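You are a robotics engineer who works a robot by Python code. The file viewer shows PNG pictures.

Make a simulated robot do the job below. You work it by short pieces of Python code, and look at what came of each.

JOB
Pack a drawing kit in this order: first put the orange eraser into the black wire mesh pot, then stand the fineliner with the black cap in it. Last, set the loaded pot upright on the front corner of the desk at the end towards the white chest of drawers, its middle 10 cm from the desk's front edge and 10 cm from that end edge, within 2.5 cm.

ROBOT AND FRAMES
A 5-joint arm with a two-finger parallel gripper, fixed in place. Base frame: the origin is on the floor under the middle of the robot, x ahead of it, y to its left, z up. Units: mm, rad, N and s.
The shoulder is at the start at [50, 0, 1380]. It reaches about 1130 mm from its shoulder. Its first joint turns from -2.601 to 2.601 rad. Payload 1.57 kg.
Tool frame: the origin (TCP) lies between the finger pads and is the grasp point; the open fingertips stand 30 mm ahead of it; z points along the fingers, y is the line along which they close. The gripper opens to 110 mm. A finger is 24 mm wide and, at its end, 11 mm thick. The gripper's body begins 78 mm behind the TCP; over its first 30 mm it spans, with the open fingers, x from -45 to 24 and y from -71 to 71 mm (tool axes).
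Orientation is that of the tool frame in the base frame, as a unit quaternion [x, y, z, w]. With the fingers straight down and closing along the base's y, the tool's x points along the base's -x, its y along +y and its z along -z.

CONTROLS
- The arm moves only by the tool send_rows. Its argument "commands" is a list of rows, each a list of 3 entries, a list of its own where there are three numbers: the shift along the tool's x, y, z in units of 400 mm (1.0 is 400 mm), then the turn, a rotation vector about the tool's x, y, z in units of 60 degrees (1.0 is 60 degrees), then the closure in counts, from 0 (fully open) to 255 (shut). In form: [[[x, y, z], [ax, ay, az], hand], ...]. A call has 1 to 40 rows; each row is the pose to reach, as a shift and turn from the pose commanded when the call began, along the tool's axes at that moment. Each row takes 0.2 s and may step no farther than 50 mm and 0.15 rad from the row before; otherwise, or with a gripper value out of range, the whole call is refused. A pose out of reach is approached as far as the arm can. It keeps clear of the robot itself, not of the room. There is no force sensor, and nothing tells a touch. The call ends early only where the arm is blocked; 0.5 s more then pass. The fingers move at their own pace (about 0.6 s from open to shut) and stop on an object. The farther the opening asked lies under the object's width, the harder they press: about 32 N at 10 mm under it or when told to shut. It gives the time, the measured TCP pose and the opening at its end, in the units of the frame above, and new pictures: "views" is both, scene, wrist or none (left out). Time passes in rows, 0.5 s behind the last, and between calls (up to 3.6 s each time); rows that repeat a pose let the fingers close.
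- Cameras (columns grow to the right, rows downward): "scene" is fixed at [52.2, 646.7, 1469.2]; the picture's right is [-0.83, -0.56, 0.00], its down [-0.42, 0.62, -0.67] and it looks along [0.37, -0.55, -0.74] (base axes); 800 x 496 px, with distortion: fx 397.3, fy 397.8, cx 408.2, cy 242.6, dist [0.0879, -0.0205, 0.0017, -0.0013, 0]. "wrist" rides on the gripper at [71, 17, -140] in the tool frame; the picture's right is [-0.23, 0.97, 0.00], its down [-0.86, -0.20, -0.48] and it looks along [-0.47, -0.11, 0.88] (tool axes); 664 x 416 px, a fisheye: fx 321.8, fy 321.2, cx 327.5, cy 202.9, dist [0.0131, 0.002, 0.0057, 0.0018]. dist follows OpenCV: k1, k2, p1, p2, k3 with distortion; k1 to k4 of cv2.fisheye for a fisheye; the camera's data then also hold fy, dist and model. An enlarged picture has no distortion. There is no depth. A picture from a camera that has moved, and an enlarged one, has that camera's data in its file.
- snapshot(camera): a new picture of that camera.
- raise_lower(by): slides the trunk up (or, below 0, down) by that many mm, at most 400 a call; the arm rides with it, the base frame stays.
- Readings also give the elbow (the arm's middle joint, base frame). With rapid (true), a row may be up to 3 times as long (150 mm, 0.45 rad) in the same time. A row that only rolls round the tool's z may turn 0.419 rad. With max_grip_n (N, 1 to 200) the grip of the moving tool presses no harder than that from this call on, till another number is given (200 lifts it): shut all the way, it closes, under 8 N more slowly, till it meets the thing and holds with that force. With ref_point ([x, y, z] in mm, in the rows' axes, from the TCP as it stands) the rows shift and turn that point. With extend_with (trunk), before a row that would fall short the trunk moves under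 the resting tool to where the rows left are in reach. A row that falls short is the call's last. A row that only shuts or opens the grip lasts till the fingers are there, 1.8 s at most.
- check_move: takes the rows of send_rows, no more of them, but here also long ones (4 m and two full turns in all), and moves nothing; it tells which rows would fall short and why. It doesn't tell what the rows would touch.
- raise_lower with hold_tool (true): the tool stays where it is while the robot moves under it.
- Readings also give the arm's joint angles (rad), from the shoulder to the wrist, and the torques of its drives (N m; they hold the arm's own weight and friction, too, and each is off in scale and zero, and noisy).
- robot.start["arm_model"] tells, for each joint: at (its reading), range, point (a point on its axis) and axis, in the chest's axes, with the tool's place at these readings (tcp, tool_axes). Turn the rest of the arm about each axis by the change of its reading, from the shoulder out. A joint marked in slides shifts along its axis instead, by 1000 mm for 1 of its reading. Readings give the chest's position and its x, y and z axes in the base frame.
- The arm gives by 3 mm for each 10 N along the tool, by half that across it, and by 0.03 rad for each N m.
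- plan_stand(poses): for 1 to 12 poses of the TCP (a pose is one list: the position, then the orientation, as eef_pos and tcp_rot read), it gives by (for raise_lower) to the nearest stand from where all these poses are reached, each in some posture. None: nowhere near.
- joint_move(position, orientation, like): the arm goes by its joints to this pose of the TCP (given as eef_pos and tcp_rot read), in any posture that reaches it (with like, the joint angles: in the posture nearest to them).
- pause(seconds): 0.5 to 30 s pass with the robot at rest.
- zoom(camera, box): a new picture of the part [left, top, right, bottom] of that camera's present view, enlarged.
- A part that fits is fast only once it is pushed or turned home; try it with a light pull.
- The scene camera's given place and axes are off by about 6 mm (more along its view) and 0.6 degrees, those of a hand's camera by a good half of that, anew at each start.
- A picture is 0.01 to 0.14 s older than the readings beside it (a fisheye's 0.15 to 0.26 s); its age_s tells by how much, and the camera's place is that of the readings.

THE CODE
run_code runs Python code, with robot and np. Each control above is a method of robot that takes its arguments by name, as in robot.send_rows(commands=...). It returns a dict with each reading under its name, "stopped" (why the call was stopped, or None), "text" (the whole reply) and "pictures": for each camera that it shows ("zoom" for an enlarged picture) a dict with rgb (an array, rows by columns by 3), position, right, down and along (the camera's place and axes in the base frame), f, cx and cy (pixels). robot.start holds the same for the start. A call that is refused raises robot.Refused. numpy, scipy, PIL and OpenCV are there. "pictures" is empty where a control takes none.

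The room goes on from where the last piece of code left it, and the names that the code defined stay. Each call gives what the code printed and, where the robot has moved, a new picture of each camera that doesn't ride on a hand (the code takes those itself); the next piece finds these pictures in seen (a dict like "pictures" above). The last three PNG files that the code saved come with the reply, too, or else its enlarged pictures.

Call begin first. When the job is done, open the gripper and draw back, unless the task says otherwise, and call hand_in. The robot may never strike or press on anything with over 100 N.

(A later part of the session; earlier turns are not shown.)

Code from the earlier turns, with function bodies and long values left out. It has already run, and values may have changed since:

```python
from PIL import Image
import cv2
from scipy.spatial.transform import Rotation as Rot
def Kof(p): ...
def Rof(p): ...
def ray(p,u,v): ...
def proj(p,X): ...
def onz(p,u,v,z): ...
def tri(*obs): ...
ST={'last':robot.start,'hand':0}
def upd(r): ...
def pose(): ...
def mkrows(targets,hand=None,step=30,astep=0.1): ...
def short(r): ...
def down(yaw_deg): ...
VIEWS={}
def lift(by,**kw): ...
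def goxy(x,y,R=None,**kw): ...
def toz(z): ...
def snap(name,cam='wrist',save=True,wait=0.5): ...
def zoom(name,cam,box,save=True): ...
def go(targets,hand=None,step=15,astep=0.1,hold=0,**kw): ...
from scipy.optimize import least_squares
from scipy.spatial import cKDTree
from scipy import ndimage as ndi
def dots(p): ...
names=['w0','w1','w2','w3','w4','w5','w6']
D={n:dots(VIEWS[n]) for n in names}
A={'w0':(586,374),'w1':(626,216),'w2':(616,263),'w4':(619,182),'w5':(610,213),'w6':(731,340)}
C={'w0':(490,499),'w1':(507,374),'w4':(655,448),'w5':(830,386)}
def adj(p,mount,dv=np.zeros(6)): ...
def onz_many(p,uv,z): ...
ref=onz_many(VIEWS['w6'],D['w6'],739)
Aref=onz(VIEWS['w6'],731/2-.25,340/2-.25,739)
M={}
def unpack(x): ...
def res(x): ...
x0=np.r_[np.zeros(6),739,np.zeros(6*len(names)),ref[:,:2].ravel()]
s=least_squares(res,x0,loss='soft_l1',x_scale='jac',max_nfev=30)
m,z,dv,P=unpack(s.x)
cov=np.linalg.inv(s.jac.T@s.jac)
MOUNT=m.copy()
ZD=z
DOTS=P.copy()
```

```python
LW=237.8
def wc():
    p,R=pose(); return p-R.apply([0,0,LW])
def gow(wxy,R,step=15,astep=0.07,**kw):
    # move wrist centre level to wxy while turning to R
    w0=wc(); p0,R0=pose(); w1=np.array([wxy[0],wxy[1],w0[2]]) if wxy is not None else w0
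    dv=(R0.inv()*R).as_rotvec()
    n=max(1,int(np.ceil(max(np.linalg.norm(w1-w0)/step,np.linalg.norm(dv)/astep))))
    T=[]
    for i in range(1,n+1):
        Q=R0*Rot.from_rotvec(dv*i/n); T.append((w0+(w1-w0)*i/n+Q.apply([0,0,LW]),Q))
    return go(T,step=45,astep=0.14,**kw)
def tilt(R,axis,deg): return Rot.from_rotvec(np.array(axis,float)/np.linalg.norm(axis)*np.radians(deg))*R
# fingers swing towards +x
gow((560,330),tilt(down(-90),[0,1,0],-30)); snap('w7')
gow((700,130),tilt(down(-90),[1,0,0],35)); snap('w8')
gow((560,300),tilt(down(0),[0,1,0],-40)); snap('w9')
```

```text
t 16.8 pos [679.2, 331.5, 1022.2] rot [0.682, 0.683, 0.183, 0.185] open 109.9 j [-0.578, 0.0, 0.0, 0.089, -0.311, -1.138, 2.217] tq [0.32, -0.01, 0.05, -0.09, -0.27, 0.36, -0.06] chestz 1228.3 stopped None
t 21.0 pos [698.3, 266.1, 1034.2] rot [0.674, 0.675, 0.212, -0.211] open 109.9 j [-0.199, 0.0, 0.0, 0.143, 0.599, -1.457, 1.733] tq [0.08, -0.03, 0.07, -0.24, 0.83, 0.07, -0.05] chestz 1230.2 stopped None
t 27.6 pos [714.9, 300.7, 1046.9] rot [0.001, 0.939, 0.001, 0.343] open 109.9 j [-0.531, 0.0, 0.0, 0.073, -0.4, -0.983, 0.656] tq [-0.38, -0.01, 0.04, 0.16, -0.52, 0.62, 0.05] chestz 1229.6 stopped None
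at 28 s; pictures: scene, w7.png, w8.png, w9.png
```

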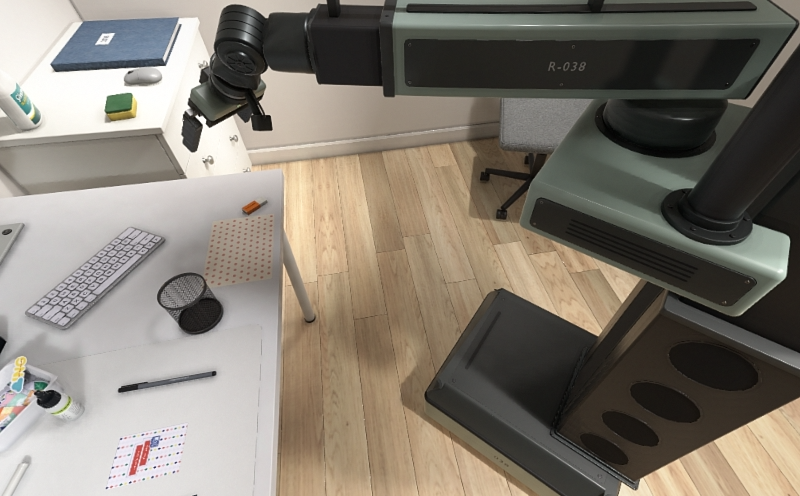

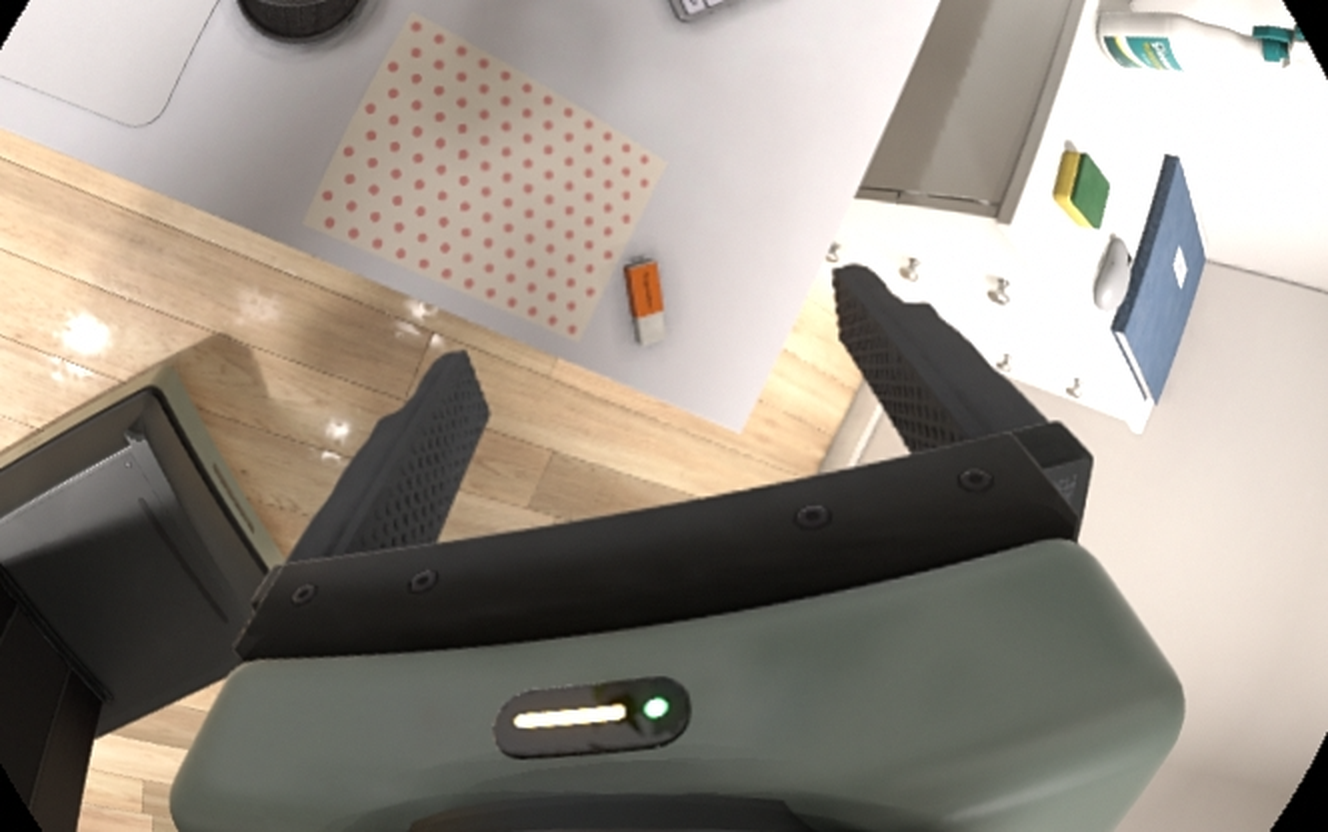

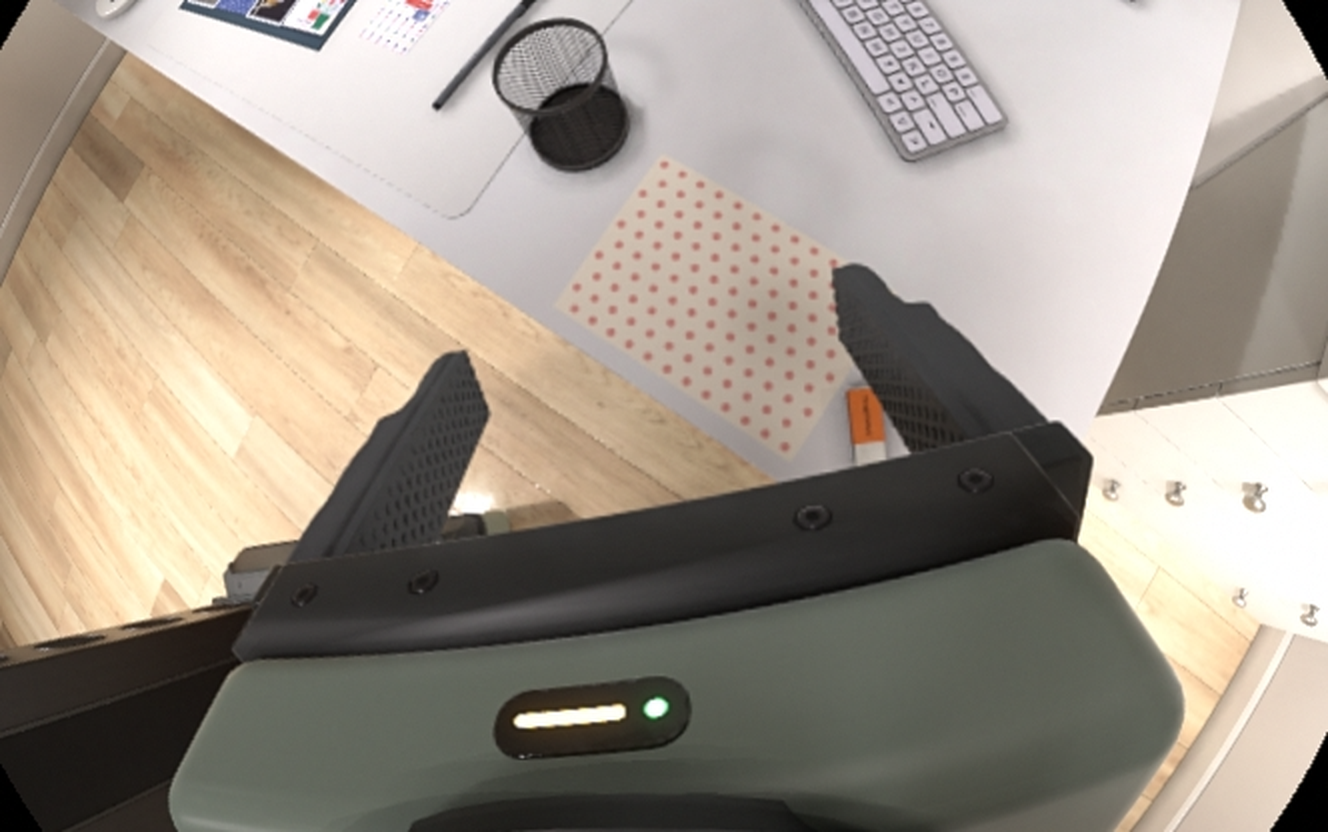

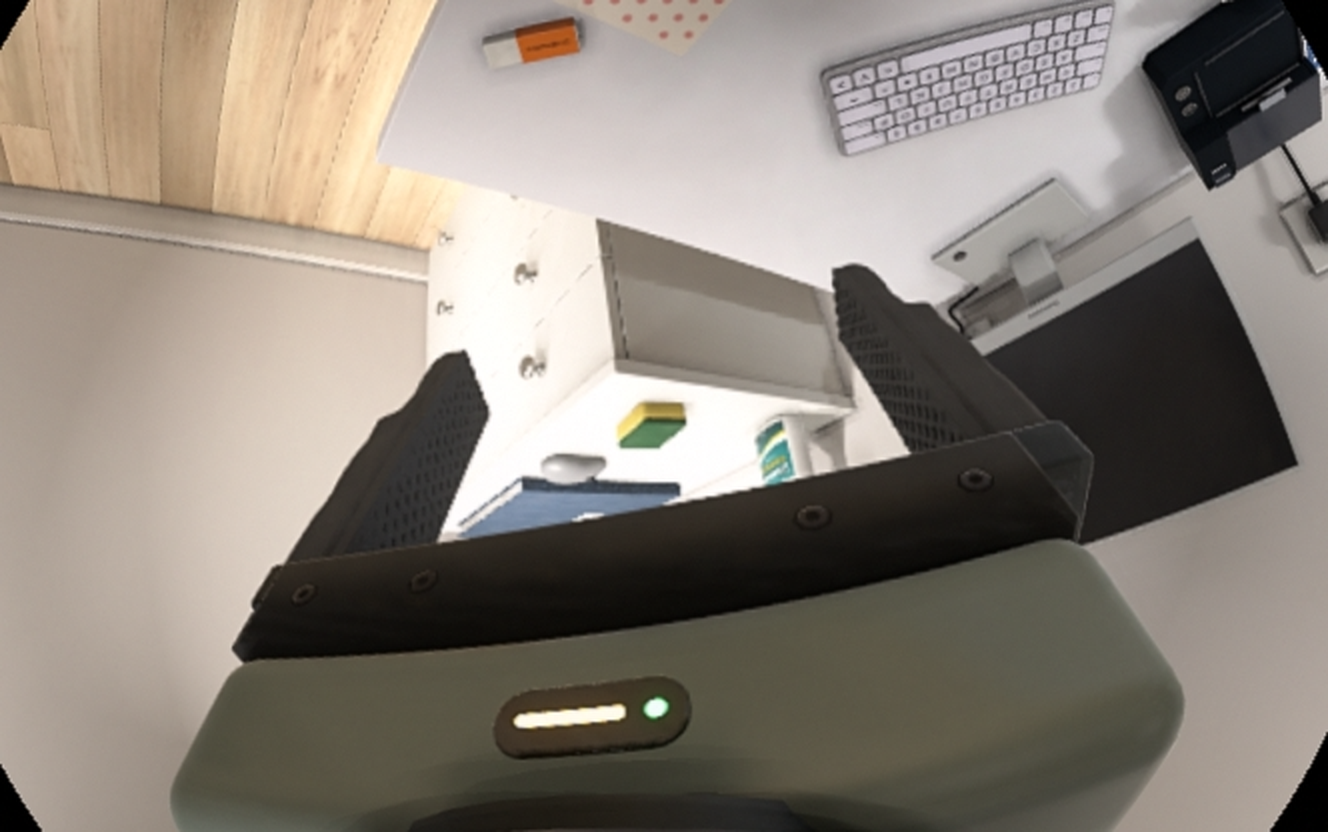

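```python
names=['w0','w1','w2','w3','w4','w5','w6','w7','w8','w9']
ref=np.c_[DOTS,np.full(len(DOTS),ZD)]
for n in names[7:]:
    D[n]=dots(VIEWS[n]); X=onz_many(adj(VIEWS[n],MOUNT),D[n],ZD); off=np.zeros(3)
    for _ in range(3):
        d,i=cKDTree(ref).query(X+off); ok=d<5; off=off+(ref[i[ok]]-(X+off)[ok]).mean(0)
    M[n]=(D[n][ok],i[ok]); print(n,len(X),ok.sum(),off)
x0=np.r_[MOUNT,ZD,np.zeros(6*len(names)),DOTS.ravel()]
s=least_squares(res,x0,loss='soft_l1',x_scale='jac',max_nfev=30)
m,z,dv,P=unpack(s.x); print(m[:3],np.degrees(m[3:]),z,np.std(s.fun)); print(np.c_[dv[:,:3],np.degrees(dv[:,3:])])
cov=np.linalg.inv(s.jac.T@s.jac); print(np.sqrt(np.diag(cov))[:7])
MOUNT=m.copy(); ZD=z; DOTS=P.copy(); DV={n:dv[k] for k,n in enumerate(names)}
def W(n): return adj(VIEWS[n],MOUNT,DV.get(n,np.zeros(6)))
def ortho(p,x0,x1,y0,y1,z,res=0.5,grid=20,name=None):
    xs=np.arange(x0,x1,res); ys=np.arange(y1,y0,-res); XX,YY=np.meshgrid(xs,ys)
    uv=proj(p,np.c_[XX.ravel(),YY.ravel(),np.full(XX.size,z)]).reshape(*XX.shape,2).astype(np.float32)
    im=cv2.remap(np.ascontiguousarray(p['rgb']),uv[...,0],uv[...,1],cv2.INTER_CUBIC)
    if grid:
        ov=im.copy()
        for x in np.arange(np.ceil(x0/grid)*grid,x1,grid):
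            c=int(round((x-x0)/res)); cv2.line(ov,(c,0),(c,im.shape[0]),(0,160,255),1); cv2.putText(im,str(int(x)),(c+1,12),0,0.4,(255,0,0),1);cv2.putText(ov,str(int(x)),(c+1,12),0,0.4,(255,0,0),1)
        for y in np.arange(np.ceil(y0/grid)*grid,y1,grid):
            c=int(round((y1-y)/res)); cv2.line(ov,(0,c),(im.shape[1],c),(0,160,255),1); cv2.putText(im,str(int(y)),(1,c-2),0,0.4,(255,0,0),1);cv2.putText(ov,str(int(y)),(1,c-2),0,0.4,(255,0,0),1)
        im=cv2.addWeighted(im,0.65,ov,0.35,0)
    if name: Image.fromarray(im).save(name+'.png')
    return im
ortho(W('w4'),680,1060,80,380,ZD,0.33,name='o4')
ortho(W('w0'),400,900,80,800,ZD,0.6,grid=50,name='o0')
ortho(W('w5'),680,1060,80,380,ZD,0.33,name='o5')
```

```text
w7 128 120 [-1.36 -0.26  0.  ]
w8 122 114 [ 0.57 -4.48  0.  ]
w9 13 9 [-5.01 -0.56  0.  ]
[ 1.81  0.33 -5.39] [-0.34  0.01 -0.03] 740.188725869641 0.744477984062438
[[-0.22 -0.4  -1.48 -0.01  0.07  0.11]
 [ 0.35 -0.25  0.39 -0.02 -0.06 -0.01]
 [-0.23  0.37 -0.49  0.02  0.01 -0.02]
 [ 0.19  0.29  0.55 -0.01 -0.03  0.04]
 [-0.09 -0.41  0.13 -0.04  0.01  0.  ]
 [ 0.1   0.4  -0.07  0.02 -0.02 -0.02]
 [-0.08  0.17  0.31  0.03  0.03 -0.02]
 [ 0.54  0.24  0.46 -0.01 -0.05  0.01]
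 [-0.09 -0.38 -0.83 -0.05 -0.02 -0.02]
 [-0.41 -0.05  0.16  0.01  0.02 -0.03]]
[0.72 0.88 1.44 0.   0.   0.   1.66]
at 28 s; pictures: o4.png, o0.png, o5.png
```

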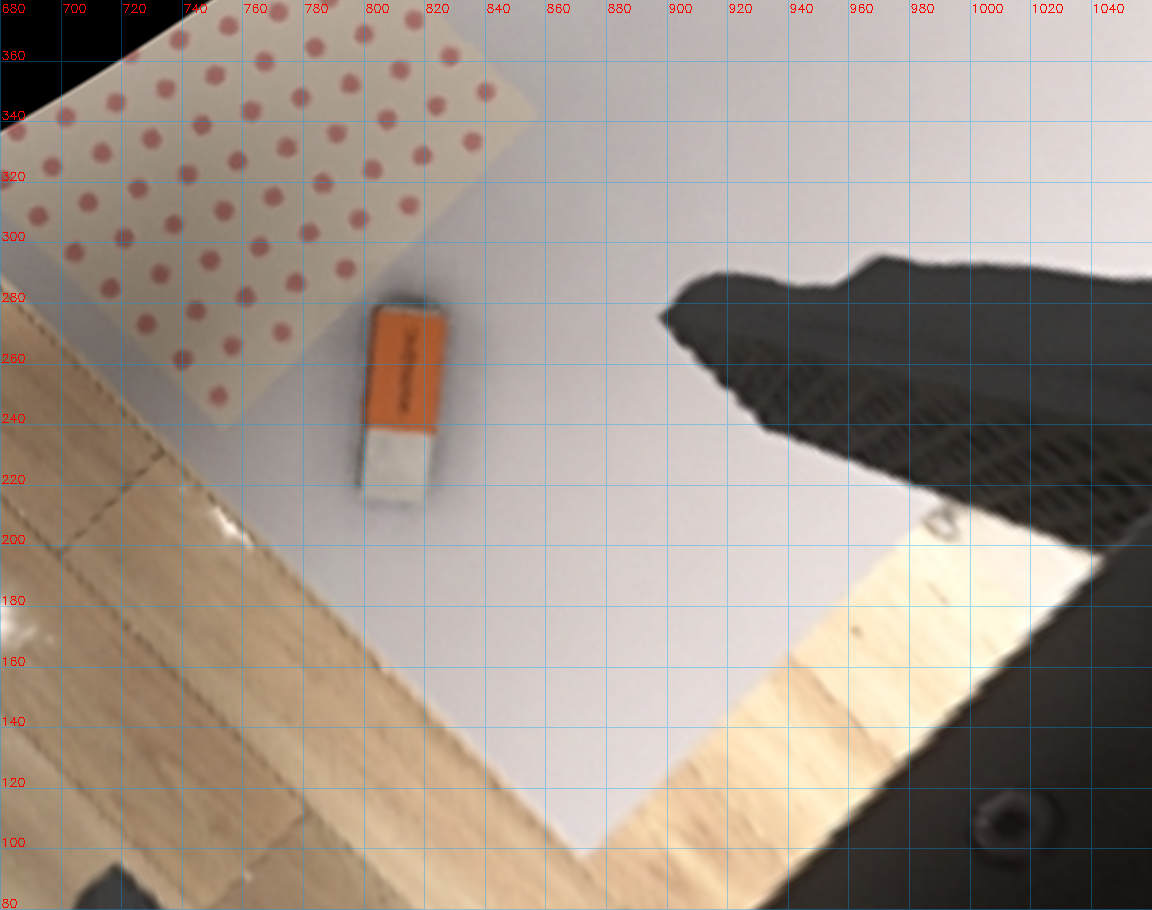

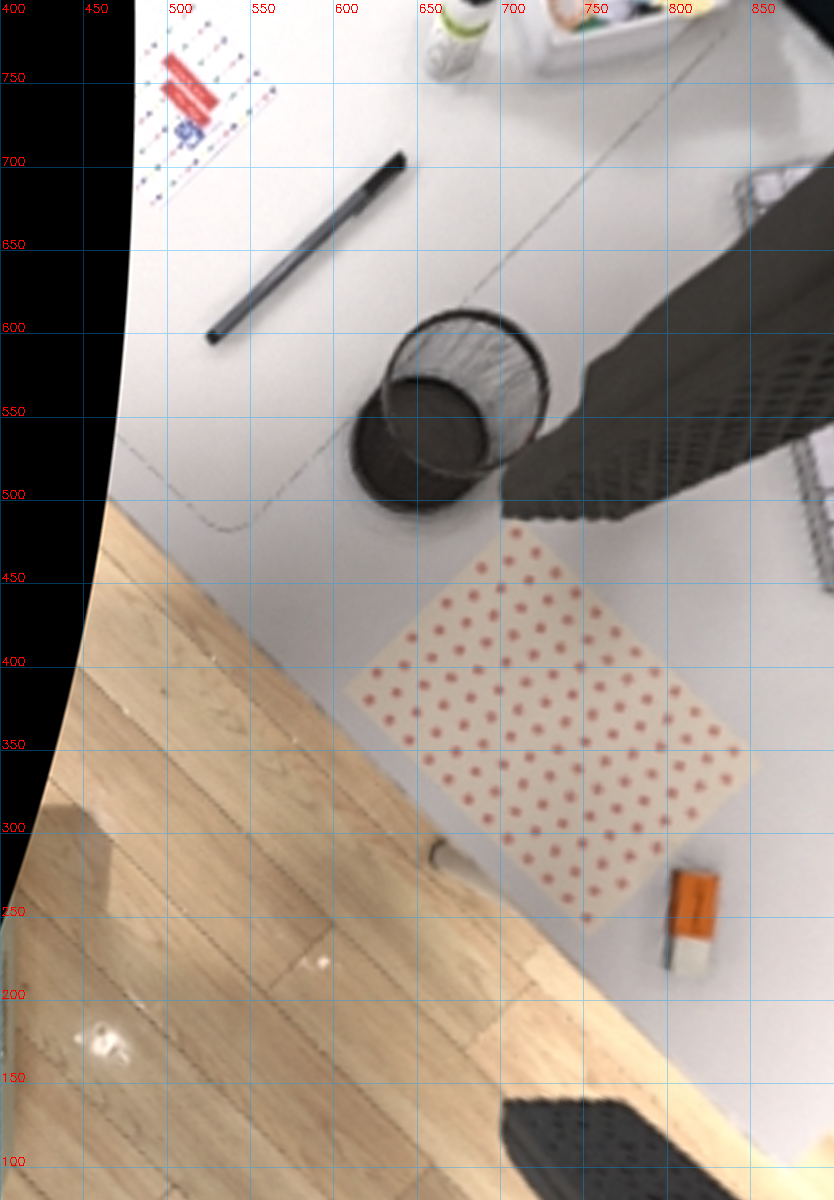

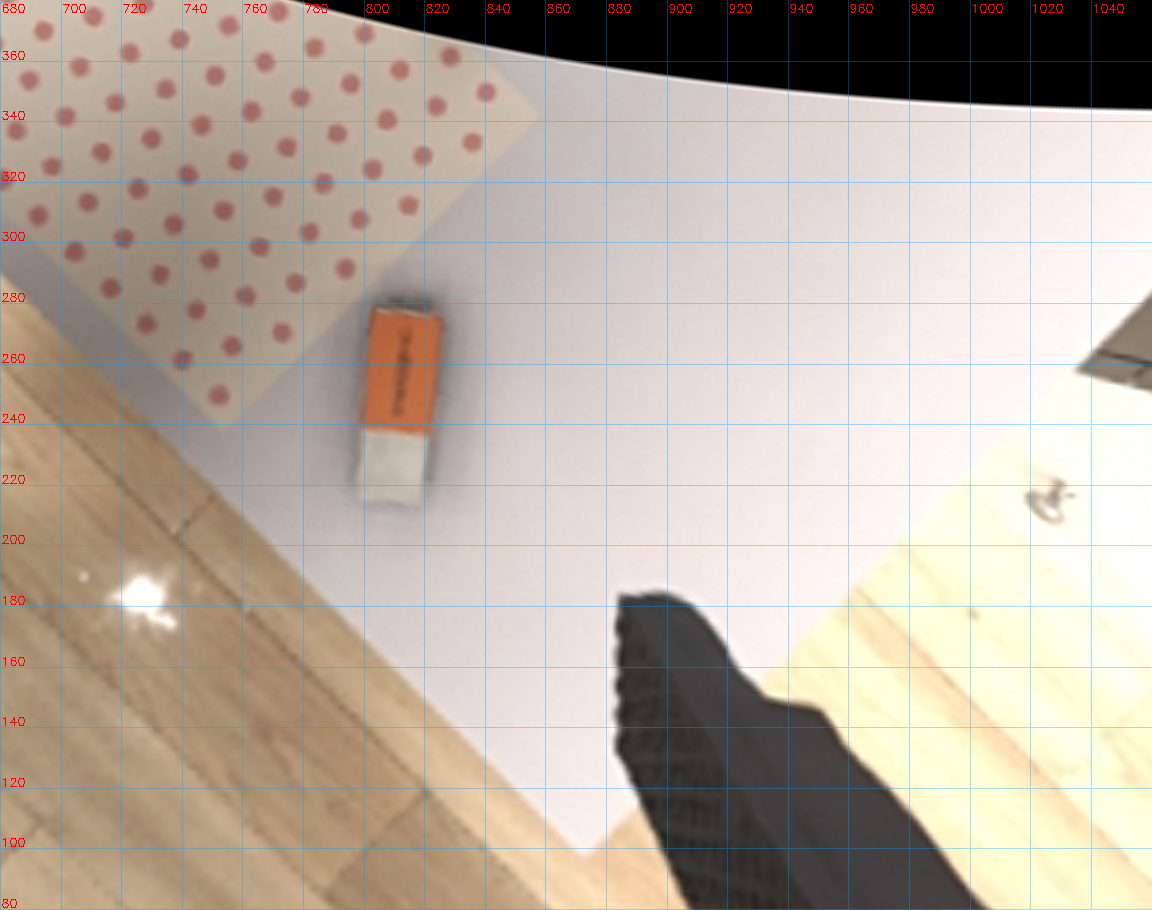

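```python
gow((600,400),down(40)); snap('w10')
goxy(640,560,down(45)); snap('w11')
goxy(520,700,down(70)); snap('w12')
```

```text
t 31.4 pos [598.8, 398.8, 990.6] rot [-0.346, 0.938, -0.001, -0.001] open 109.9 j [-0.63, 0.0, 0.0, 0.159, 0.0, -1.574, -0.075] tq [0.5, -0.03, 0.04, 0.29, 0.08, -0.04, 0.04] chestz 1230.1 stopped None
t 34.7 pos [640.3, 561.2, 990.3] rot [-0.38, 0.925, -0.001, -0.001] open 109.9 j [-0.759, 0.0, 0.0, 0.295, -0.002, -1.574, -0.019] tq [-0.4, 0.01, 0.02, -0.08, 0.1, 0.06, 0.02] chestz 1230.1 stopped None
t 38.0 pos [529.1, 689.5, 990.4] rot [-0.563, 0.827, 0.001, -0.002] open 109.9 j [-0.963, 0.0, 0.0, 0.319, 0.003, -1.573, -0.232] tq [-0.46, -0.01, 0.05, -0.06, 0.1, 0.06, 0.0] chestz 1230.1 stopped None
!! time_s: 38.0
eef_pos: [529.1, 689.5, 990.4]
tcp_rot: [-0.563, 0.827, 0.001, -0.002]
opening: 109.9
joint angles: [-0.963, 0.0, 0.0, 0.319, 0.003, -1.573, -0.232]
joint torques: [-0.46, -0.01, 0.05, -0.06, 0.1, 0.06, 0.0]
elbow: [470.2, 607.5, 1230.7]
out of reach, approached as far as the arm can: row 13 (row 13: the arm can't take that pose from this posture; short by 14.0 mm and 0.035 rad)
joints allow a turn about the tool's z of: [3.142, -2.793]
trunk travel left (down, up): [-725.0, 245.0]
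chest position: [0.5, 0.4, 1230.1]
chest axes: [[1.0, 0.0, -0.0001], [0.0, 1.0, 0.0], [0.0001, 0.0, 1.0]]
at 39 s; pictures: scene, w10.png, w11.png, w12.png
```

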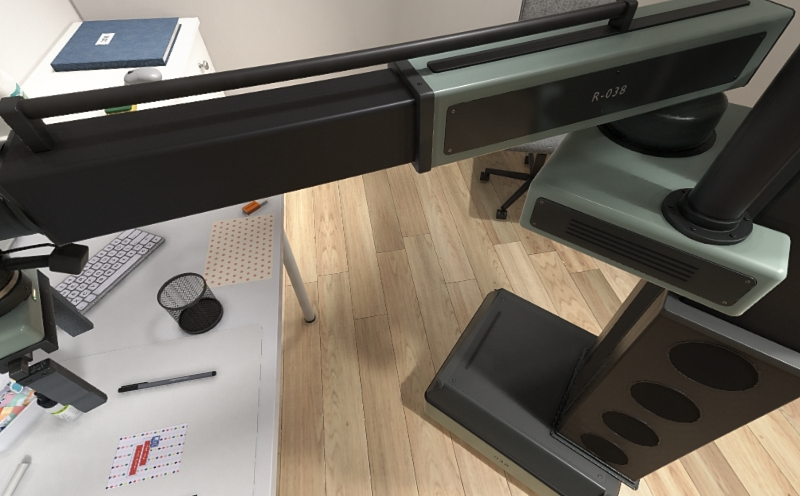

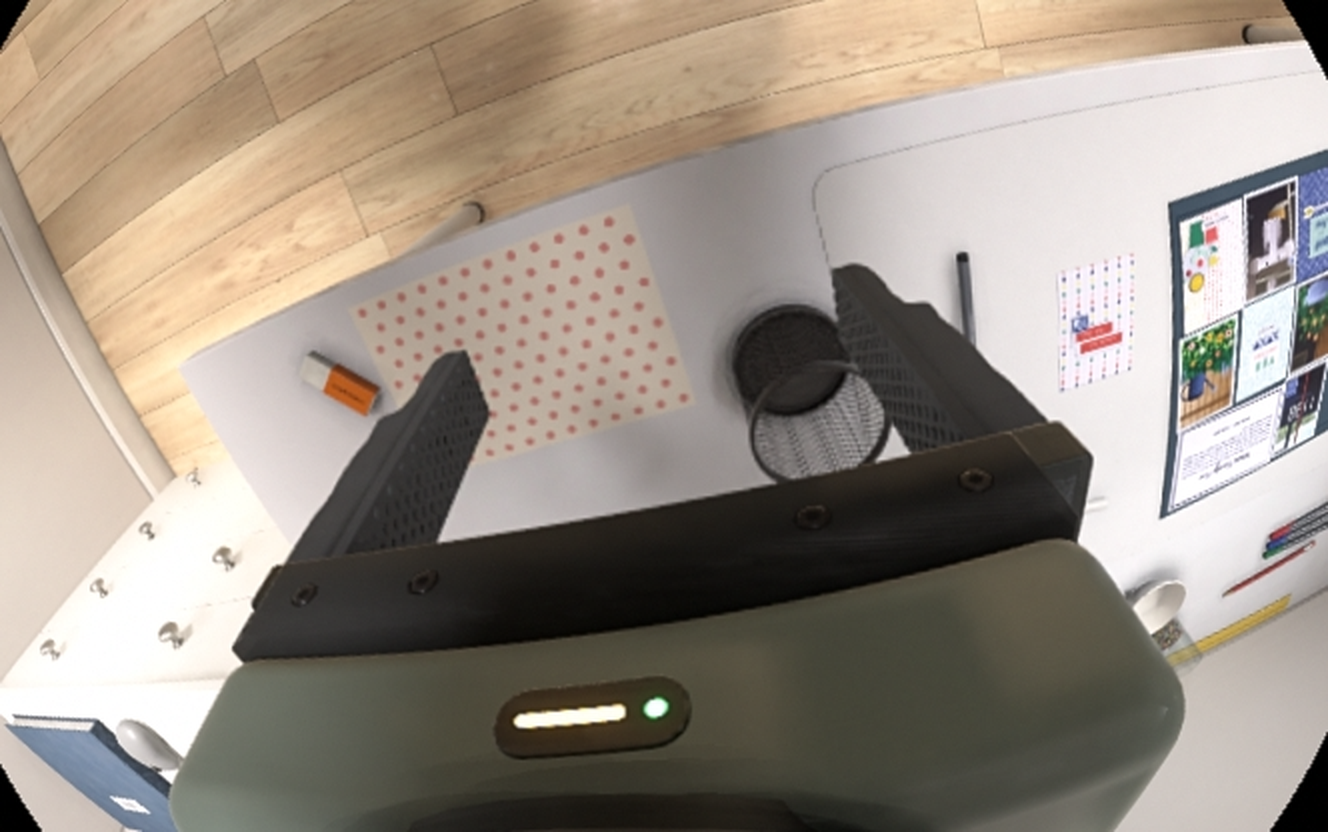

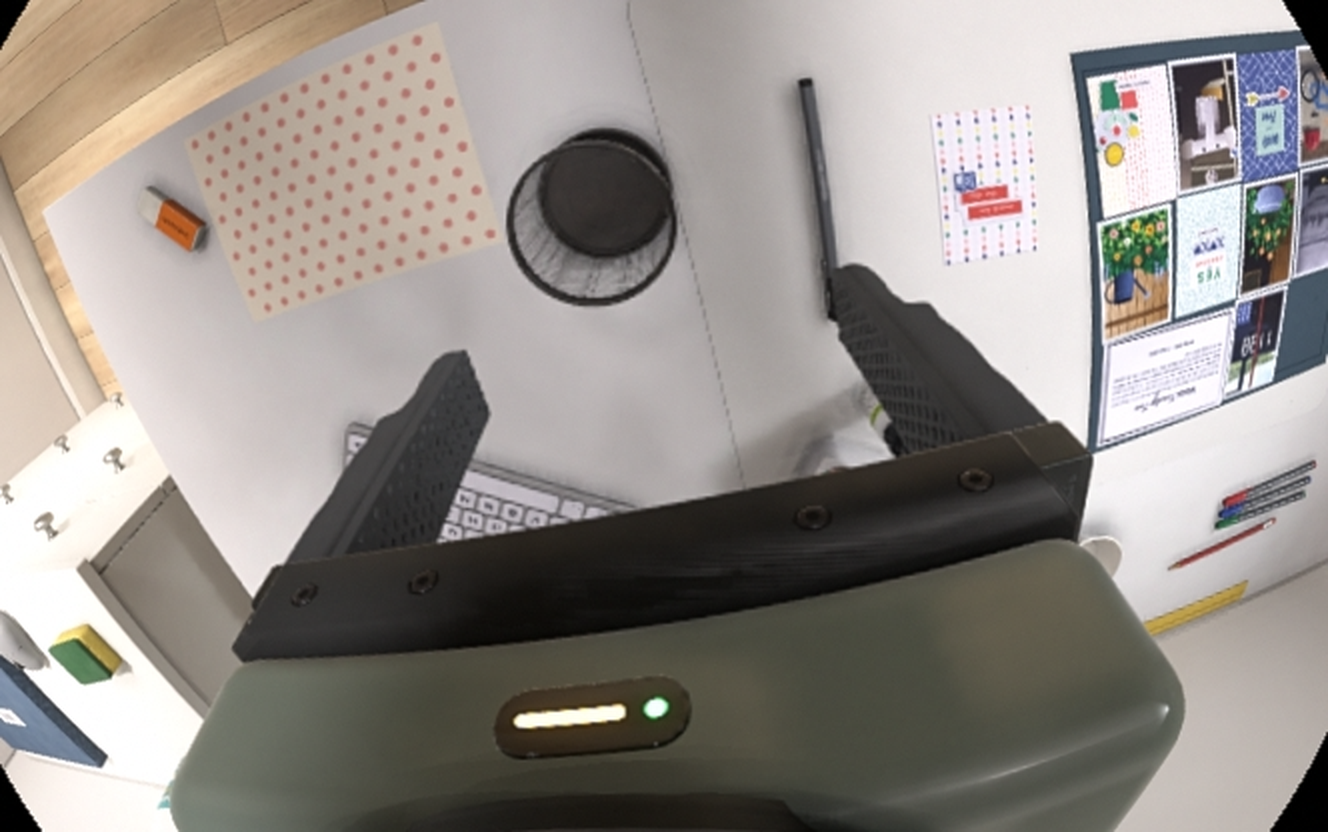

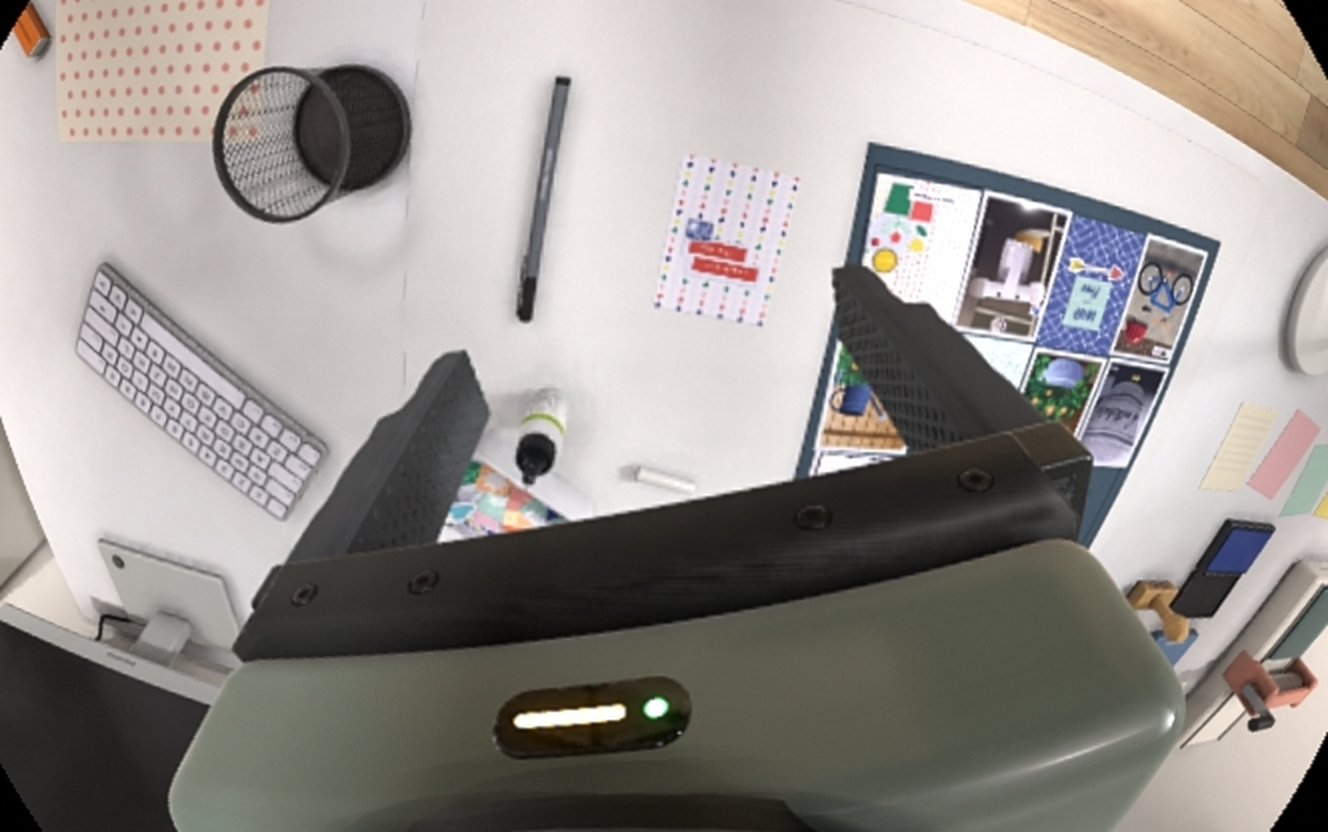

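```python
from scipy.optimize import minimize
def circ(cx,cy,z,r,n=120):
    a=np.linspace(0,2*np.pi,n,endpoint=False); return np.c_[cx+r*np.cos(a),cy+r*np.sin(a),np.full(n,z)]
def samp(p,X,sig=0.7):
    g=ndi.gaussian_filter(p['rgb'].astype(float).mean(2),sig); uv=proj(p,X)
    return ndi.map_coordinates(g,[uv[:,1],uv[:,0]],order=1,mode='nearest')
def fitrim(vs,x0,sigs=(2,1,0.6)):
    x=np.array(x0,float)
    for sg in sigs:
        G=[ndi.gaussian_filter(p['rgb'].astype(float).mean(2),sg) for p in vs]
        def f(x):
            t=0
            for p,g in zip(vs,G):
                uv=proj(p,circ(*x)); t+=ndi.map_coordinates(g,[uv[:,1],uv[:,0]],order=1,mode='nearest').mean()
            return t
        x=minimize(f,x,method='Nelder-Mead',options=dict(initial_simplex=np.vstack([x,x+np.eye(4)*1.5]),xatol=0.02,fatol=0.01)).x
    return x
print(tri((W('w11'),592/2-.25,222/2-.25),(W('w12'),281/2-.25,144/2-.25),(W('w8'),551/2-.25,66/2-.25),(W('w0'),905/2-.25,230/2-.25)))
vs=[W(n) for n in ['w11','w12','w8','w0']]
X,_=tri((W('w11'),592/2-.25,222/2-.25),(W('w12'),281/2-.25,144/2-.25),(W('w8'),551/2-.25,66/2-.25),(W('w0'),905/2-.25,230/2-.25))
RIM=fitrim(vs,[*X,39]); print(RIM)
def overlay(p,curves,box,sc=6,name=None):
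    l,t,r_,b=box; im=cv2.resize(np.ascontiguousarray(p['rgb'][t:b,l:r_]),None,fx=sc,fy=sc,interpolation=cv2.INTER_CUBIC)
    for X,col in curves:
        for u,v in proj(p,X): cv2.circle(im,(int(round((u-l+.5)*sc-.5)),int(round((v-t+.5)*sc-.5))),1,col,-1)
    if name: Image.fromarray(im).save(name+'.png')
    return im
cs=[(circ(*RIM),(255,0,0)),(circ(RIM[0],RIM[1],ZD,RIM[3]+1),(0,255,0))]
ims=[]
for p in vs:
    u,v=proj(p,[RIM[0],RIM[1],795])[0].astype(int); v=max(v,55)
    ims.append(overlay(p,cs,[u-60,v-55,u+60,v+55],5))
Image.fromarray(np.vstack([np.hstack(ims[:2]),np.hstack(ims[2:])])).save('pot.png')
ortho(W('w12'),500,700,560,800,ZD+6,0.25,name='pen12')
print('tail',tri((W('w11'),805/2-.25,79/2-.25),(W('w12'),563/2-.25,77/2-.25),(W('w10'),962/2-.25,253/2-.25),(W('w8'),436/2-.25,107/2-.25),(W('w0'),919/2-.25,58/2-.25)))
```

```text
(array([649.25, 531.57, 830.12]), [1.3187576623626642, 0.5691983395521135, 1.5264813943337194, 0.2869105937988463])
[649.6  531.31 833.4   39.08]
tail (array([525.13, 594.66, 743.4 ]), [0.9542994584013978, 0.7541860069870453, 0.7828462442576681, 1.3096454845540106, 0.5680821908310106])
at 39 s; pictures: pot.png, pen12.png
```

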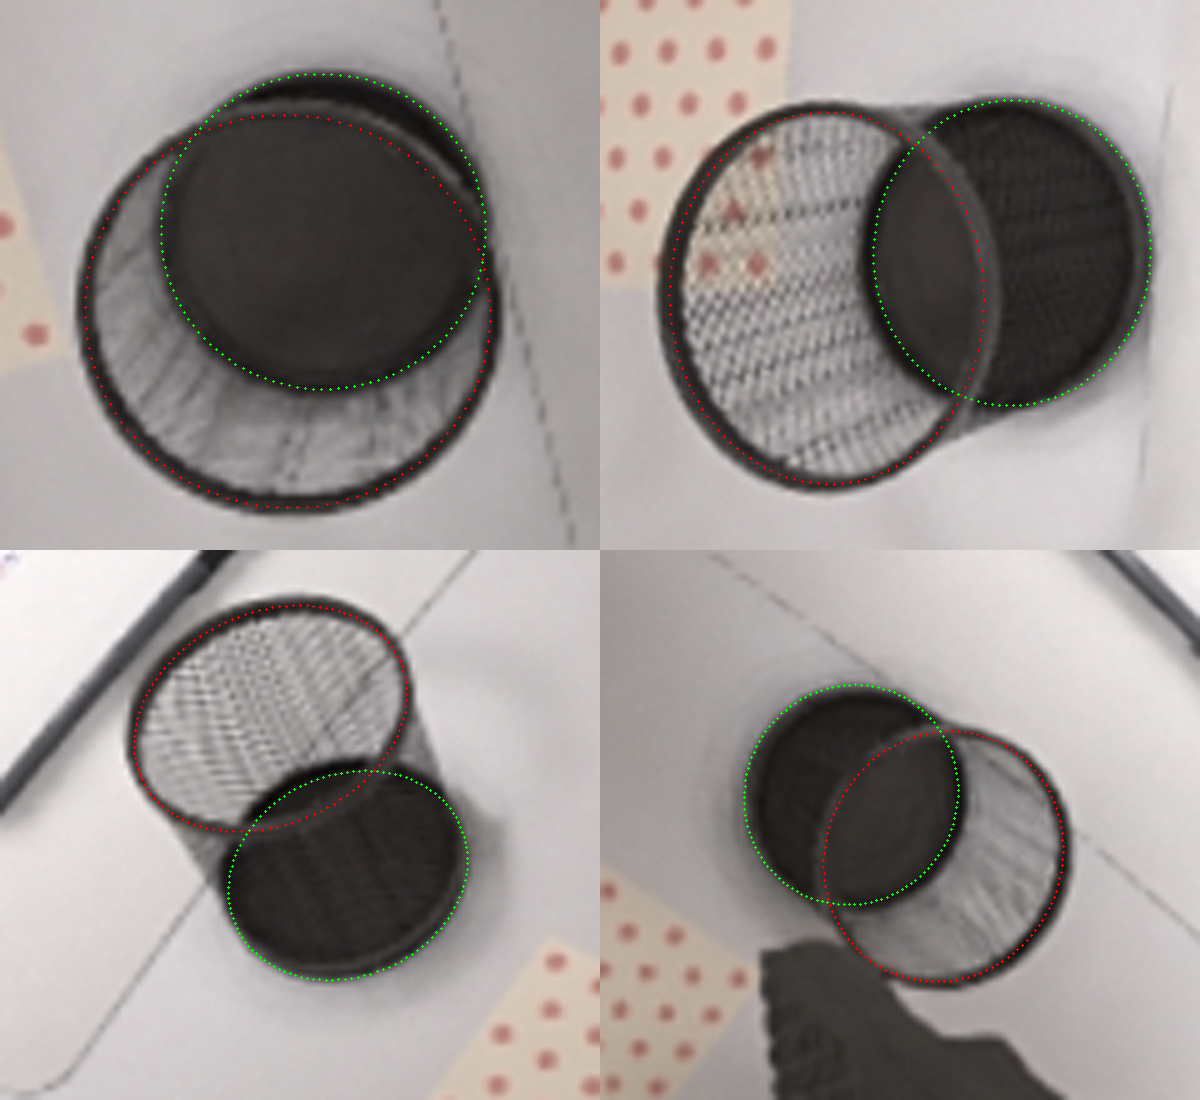

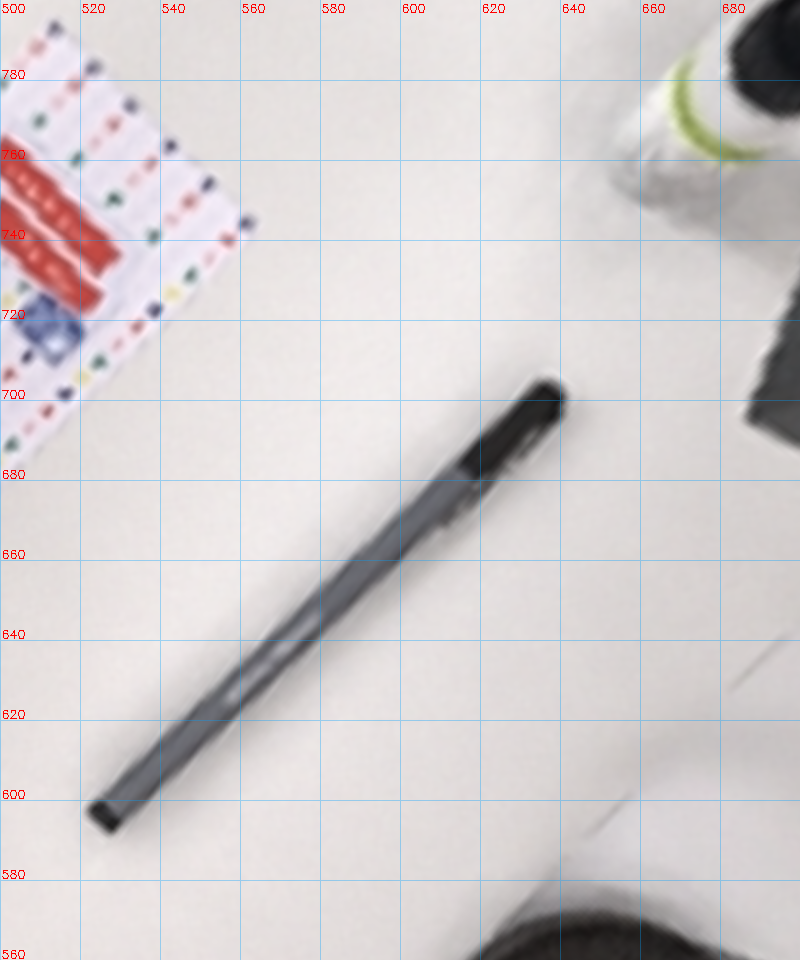

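```python
POT=np.array([649.6,531.3])
def toolplane(p,xt,y0,y1,z0,z1,res=0.2,name=None,gain=2.0,grid=10):
    # mean camera pose in tool frame, with fitted mount error
    q=dict(p); q['position']=CAMT; q['right'],q['down'],q['along']=CAMR.T
    q=adj(q,MOUNT)
    ys=np.arange(y0,y1,res); zs=np.arange(z1,z0,-res); YY,ZZ=np.meshgrid(ys,zs)
    uv=proj(q,np.c_[np.full(YY.size,xt),YY.ravel(),ZZ.ravel()]).reshape(*YY.shape,2).astype(np.float32)
    im=cv2.remap(np.ascontiguousarray(p['rgb']),uv[...,0],uv[...,1],cv2.INTER_CUBIC)
    im=(255*(im/255.)**(1/gain)).astype(np.uint8); ov=im.copy()
    for y in np.arange(np.ceil(y0/grid)*grid,y1,grid):
        c=int(round((y-y0)/res)); cv2.line(ov,(c,0),(c,im.shape[0]),(0,160,255),1)
        for I in (im,ov): cv2.putText(I,str(int(y)),(c+1,12),0,0.4,(255,0,0),1)
    for z in np.arange(np.ceil(z0/grid)*grid,z1,grid):
        c=int(round((z1-z)/res)); cv2.line(ov,(0,c),(im.shape[1],c),(0,160,255),1)
        for I in (im,ov): cv2.putText(I,str(int(z)),(1,c-2),0,0.4,(255,0,0),1)
    im=cv2.addWeighted(im,0.6,ov,0.4,0)
    if name: Image.fromarray(im).save(name+'.png')
    return im
ns=[n for n in VIEWS if n.startswith('w')]
CAMT=np.mean([VIEWS[n]['pose'][1].inv().apply(VIEWS[n]['position']-VIEWS[n]['pose'][0]) for n in ns],0)
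CAMR=Rot.concatenate([VIEWS[n]['pose'][1].inv()*Rot.from_matrix(Rof(VIEWS[n])) for n in ns]).mean().as_matrix()
print(CAMT,CAMR.T)
toolplane(VIEWS['w11'],12,-100,100,-90,45,0.16,'fing')
zoom('zf','scene',[0,320,130,430])
```

```text
[  72.11   16.83 -140.98] [[-0.23  0.97  0.  ]
 [-0.85 -0.2  -0.48]
 [-0.47 -0.11  0.88]]
at 39 s; pictures: fing.png, zf.png
```

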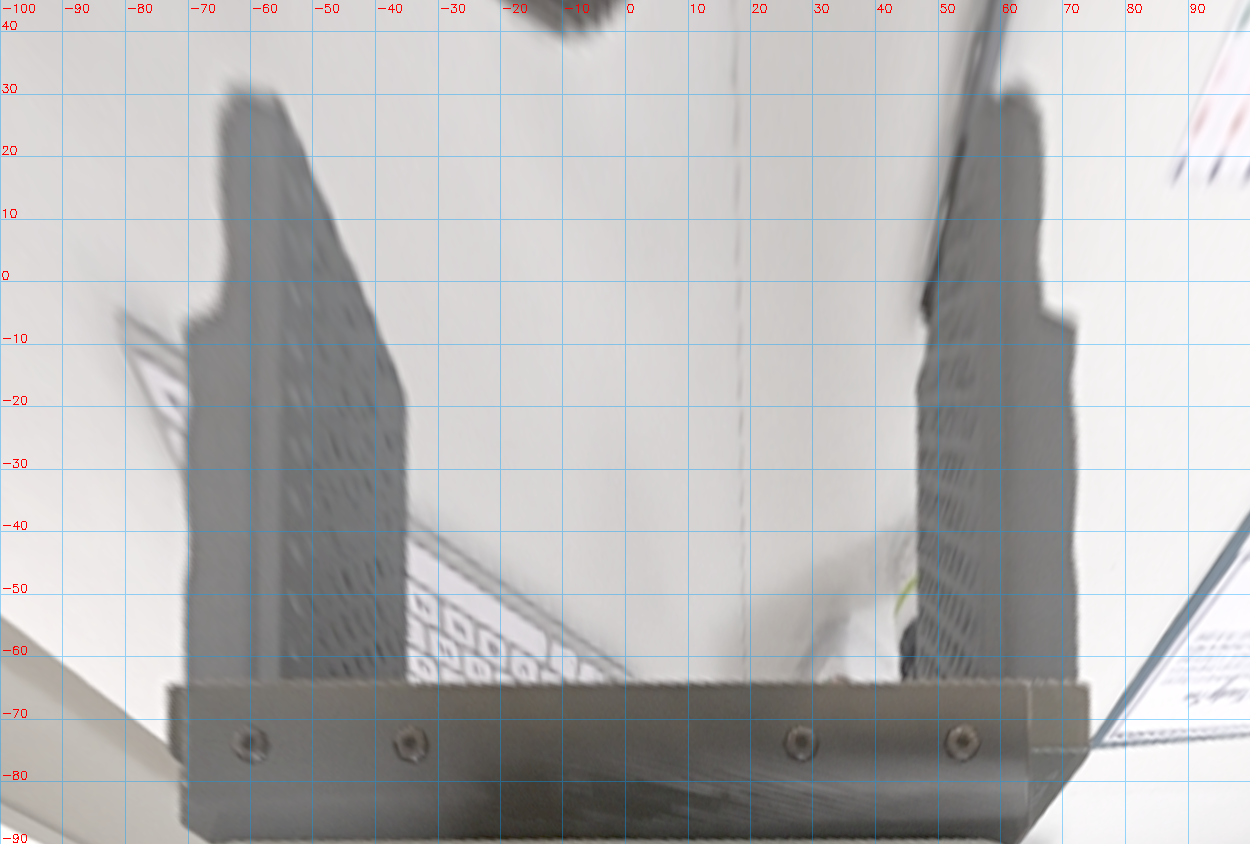

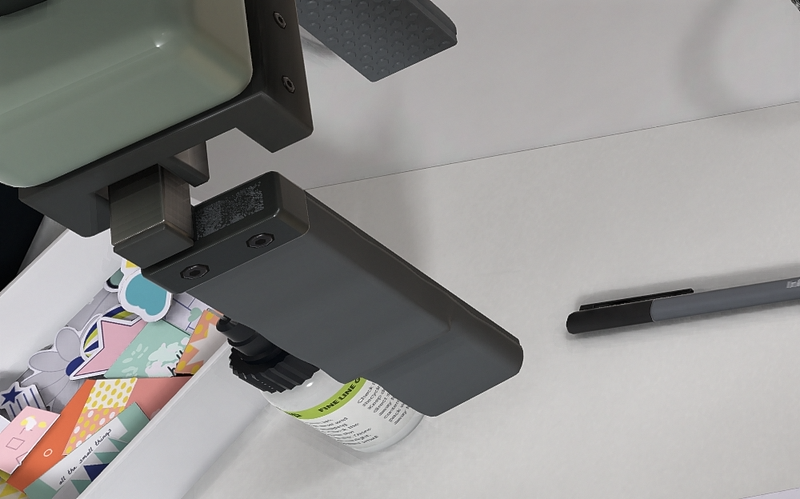

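```python
def gxy(x,y,R=None,tol=2.5,**kw):
    for k in range(4):
        r=goxy(x,y,R,**kw)
        if r['stopped'] or 'out of reach' not in r['text']: break
    return r
gxy(810,248,down(85.5),hand=110)
toz(850)
p=snap('e1')
ortho(W('e1'),760,860,195,305,ZD+12,0.125,grid=10,name='oe1')
```

```text
t 40.7 pos [597.0, 579.6, 992.1] rot [-0.59, 0.808, 0.004, -0.001] open 62.6 j [-0.813, 0.0, 0.0, 0.278, 0.007, -1.571, -0.449] tq [-0.33, -0.04, 0.04, 0.16, -0.09, -0.08, 0.05] chestz 1230.1 stopped None
!! time_s: 40.7
eef_pos: [597.0, 579.6, 992.1]
tcp_rot: [-0.59, 0.808, 0.004, -0.001]
opening: 62.6
joint angles: [-0.813, 0.0, 0.0, 0.278, 0.007, -1.571, -0.449]
joint torques: [-0.33, -0.04, 0.04, 0.16, -0.09, -0.08, 0.05]
elbow: [530.8, 507.6, 1231.6]
out of reach, approached as far as the arm can: row 9 (row 9: the arm can't take that pose from this posture; short by 8.0 mm and 0.0 rad)
joints allow a turn about the tool's z of: [3.316, -2.443]
trunk travel left (down, up): [-725.0, 245.0]
chest position: [0.3, 0.6, 1230.1]
chest axes: [[1.0, 0.0, 0.0], [0.0, 1.0, -0.0002], [0.0, 0.0002, 1.0]]
CHECK: would fall short: row 14, 15, 16, 17, 18, 19, 20, 21, 22, 23, 24, 25, 26, 27 (row 14: the arm can't take that pose from this posture; short by 8.0 mm and 0.0 rad; no clear posture reaches the last pose from here; with extend_with the robot looks for a place from which the rows are in reach)
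Traceback (most recent call last):
  File "code14", line 7, in <module>
    gxy(810,248,down(85.5),hand=110)
    ~~~^^^^^^^^^^^^^^^^^^^^^^^^^^^^^
  File "code14", line 4, in gxy
    r=goxy(x,y,R,**kw)
  File "code4", line 15, in goxy
    return go(([x,y,pose()[0][2]],R),**kw)
  File "code6", line 8, in go
    print('CHECK:',c); raise RuntimeError('not in reach')
                       ^^^^^^^^^^^^^^^^^^^^^^^^^^^^^^^^^^
RuntimeError: not in reach
at 41 s; pictures: scene
```

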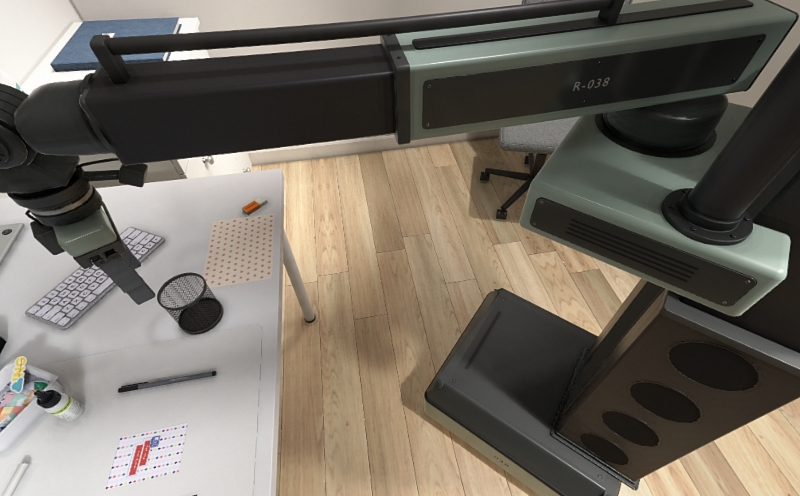

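```python
r=upd(robot.joint_move(position=[810,248,991.5],orientation=down(85.5).as_quat().tolist(),like=[-0.315,0,0,0.28,0,-1.571,-1.177]))
print(r['text'])
# probe: which heights count as in reach from here
out=[]
for dz in [-4,-3,-2,-1.5,-1,-0.5,0,0.5,1,1.5,2,3,4]:
    out.append((dz,'every' in robot.check_move(commands=[[[20/400,0,-dz/400],[0,0,0],110]])['text']))
print(out)
```

```text
time_s: 42.7
eef_pos: [809.9, 248.5, 992.0]
tcp_rot: [-0.68, 0.733, 0.0, 0.002]
opening: 62.6
joint angles: [-0.314, 0.0, 0.0, 0.279, 0.002, -1.569, -1.182]
joint torques: [-0.4, -0.04, 0.03, -0.04, -0.11, 0.03, 0.05]
elbow: [716.5, 213.3, 1228.0]
trunk travel left (down, up): [-725.0, 245.0]
chest position: [0.4, 0.5, 1230.1]
chest axes: [[1.0, 0.0, -0.0001], [0.0, 1.0, -0.0001], [0.0001, 0.0001, 1.0]]
[(-4, False), (-3, False), (-2, True), (-1.5, True), (-1, True), (-0.5, True), (0, True), (0.5, True), (1, True), (1.5, True), (2, True), (3, False), (4, False)]
at 43 s; pictures: scene
```

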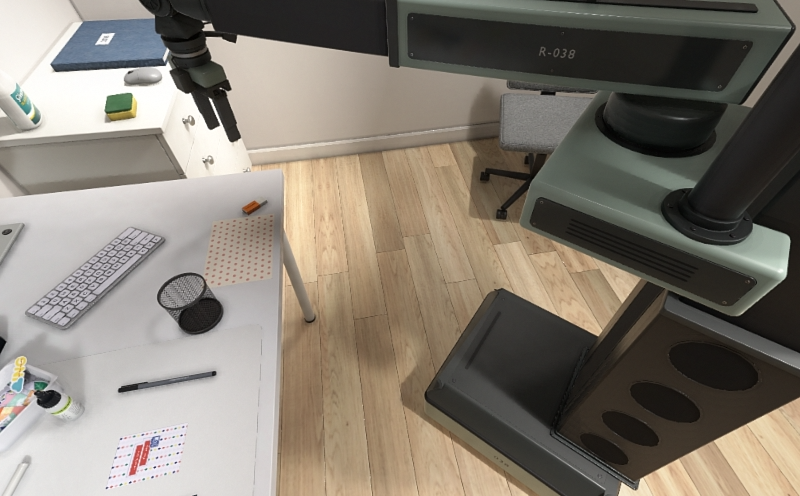

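```python
CMD={'p':np.array([810,248,991.5]),'R':down(85.5)}
def meas():
    r=ST['last']; return np.array(r['eef_pos'],float),Rot.from_quat(r['tcp_rot'])
def pose(): return CMD['p'].copy(),CMD['R']
def err():
    p,R=meas(); print('   meas-cmd',p-CMD['p'],'deg',np.degrees((R*CMD['R'].inv()).as_rotvec()))
def go(targets,hand=None,step=15,astep=0.1,hold=0,**kw):
    if isinstance(targets,tuple): targets=[targets]
    rows=mkrows(targets,hand,step,astep); rows+= [rows[-1]]*hold
    assert len(rows)<=40,len(rows)
    c=robot.check_move(commands=rows)['text']
    if 'every row' not in c:
        print('CHECK:',c); raise RuntimeError('not in reach')
    if hand is not None: ST['hand']=hand
    r=upd(robot.send_rows(commands=rows,**kw)); short(r)
    for p,R in targets:
        if p is not None: CMD['p']=np.array(p,float)
        if R is not None: CMD['R']=R
    err()
    if r['stopped'] or 'out of reach' in r['text'] or 'blocked' in r['text']:
        print('!!',r['text']); CMD['p'],CMD['R']=meas(); raise RuntimeError('short')
    return r
def lift(by,**kw):
    r=upd(robot.raise_lower(by=float(by),**kw)); short(r); CMD['p']=CMD['p']+[0,0,by]; err()
    if r['stopped']: print('!!',r['text']); raise RuntimeError('stopped')
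    return r
def jm(p,R,like=None):
    kw={} if like is None else dict(like=list(like))
    r=upd(robot.joint_move(position=[float(a) for a in p],orientation=R.as_quat().tolist(),**kw)); short(r)
    CMD['p']=np.array(p,float); CMD['R']=R; err()
    if r['stopped']: print('!!',r['text']); raise RuntimeError('stopped')
    return r
def grip(h,hold=1,**kw): return go((None,None),hand=h,hold=hold,**kw)
def cnt(mm): return int(round(255*(1-mm/110)))
toz(850)
p=snap('e1')
ortho(W('e1'),760,860,195,305,ZD+12,0.125,grid=10,name='oe1')
```

```text
t 44.8 pos [809.3, 247.9, 849.5] rot [-0.68, 0.733, 0.0, 0.002] open 62.6 j [-0.316, 0.0, 0.0, 0.279, 0.002, -1.567, -1.18] tq [-0.48, 0.0, 0.03, 0.23, -0.03, -0.06, 0.01] chestz 1087.8 stopped None
   meas-cmd [-0.7 -0.1 -0.5] deg [ 0.16 -0.17  0.2 ]
at 45 s; pictures: scene, e1.png, oe1.png
```

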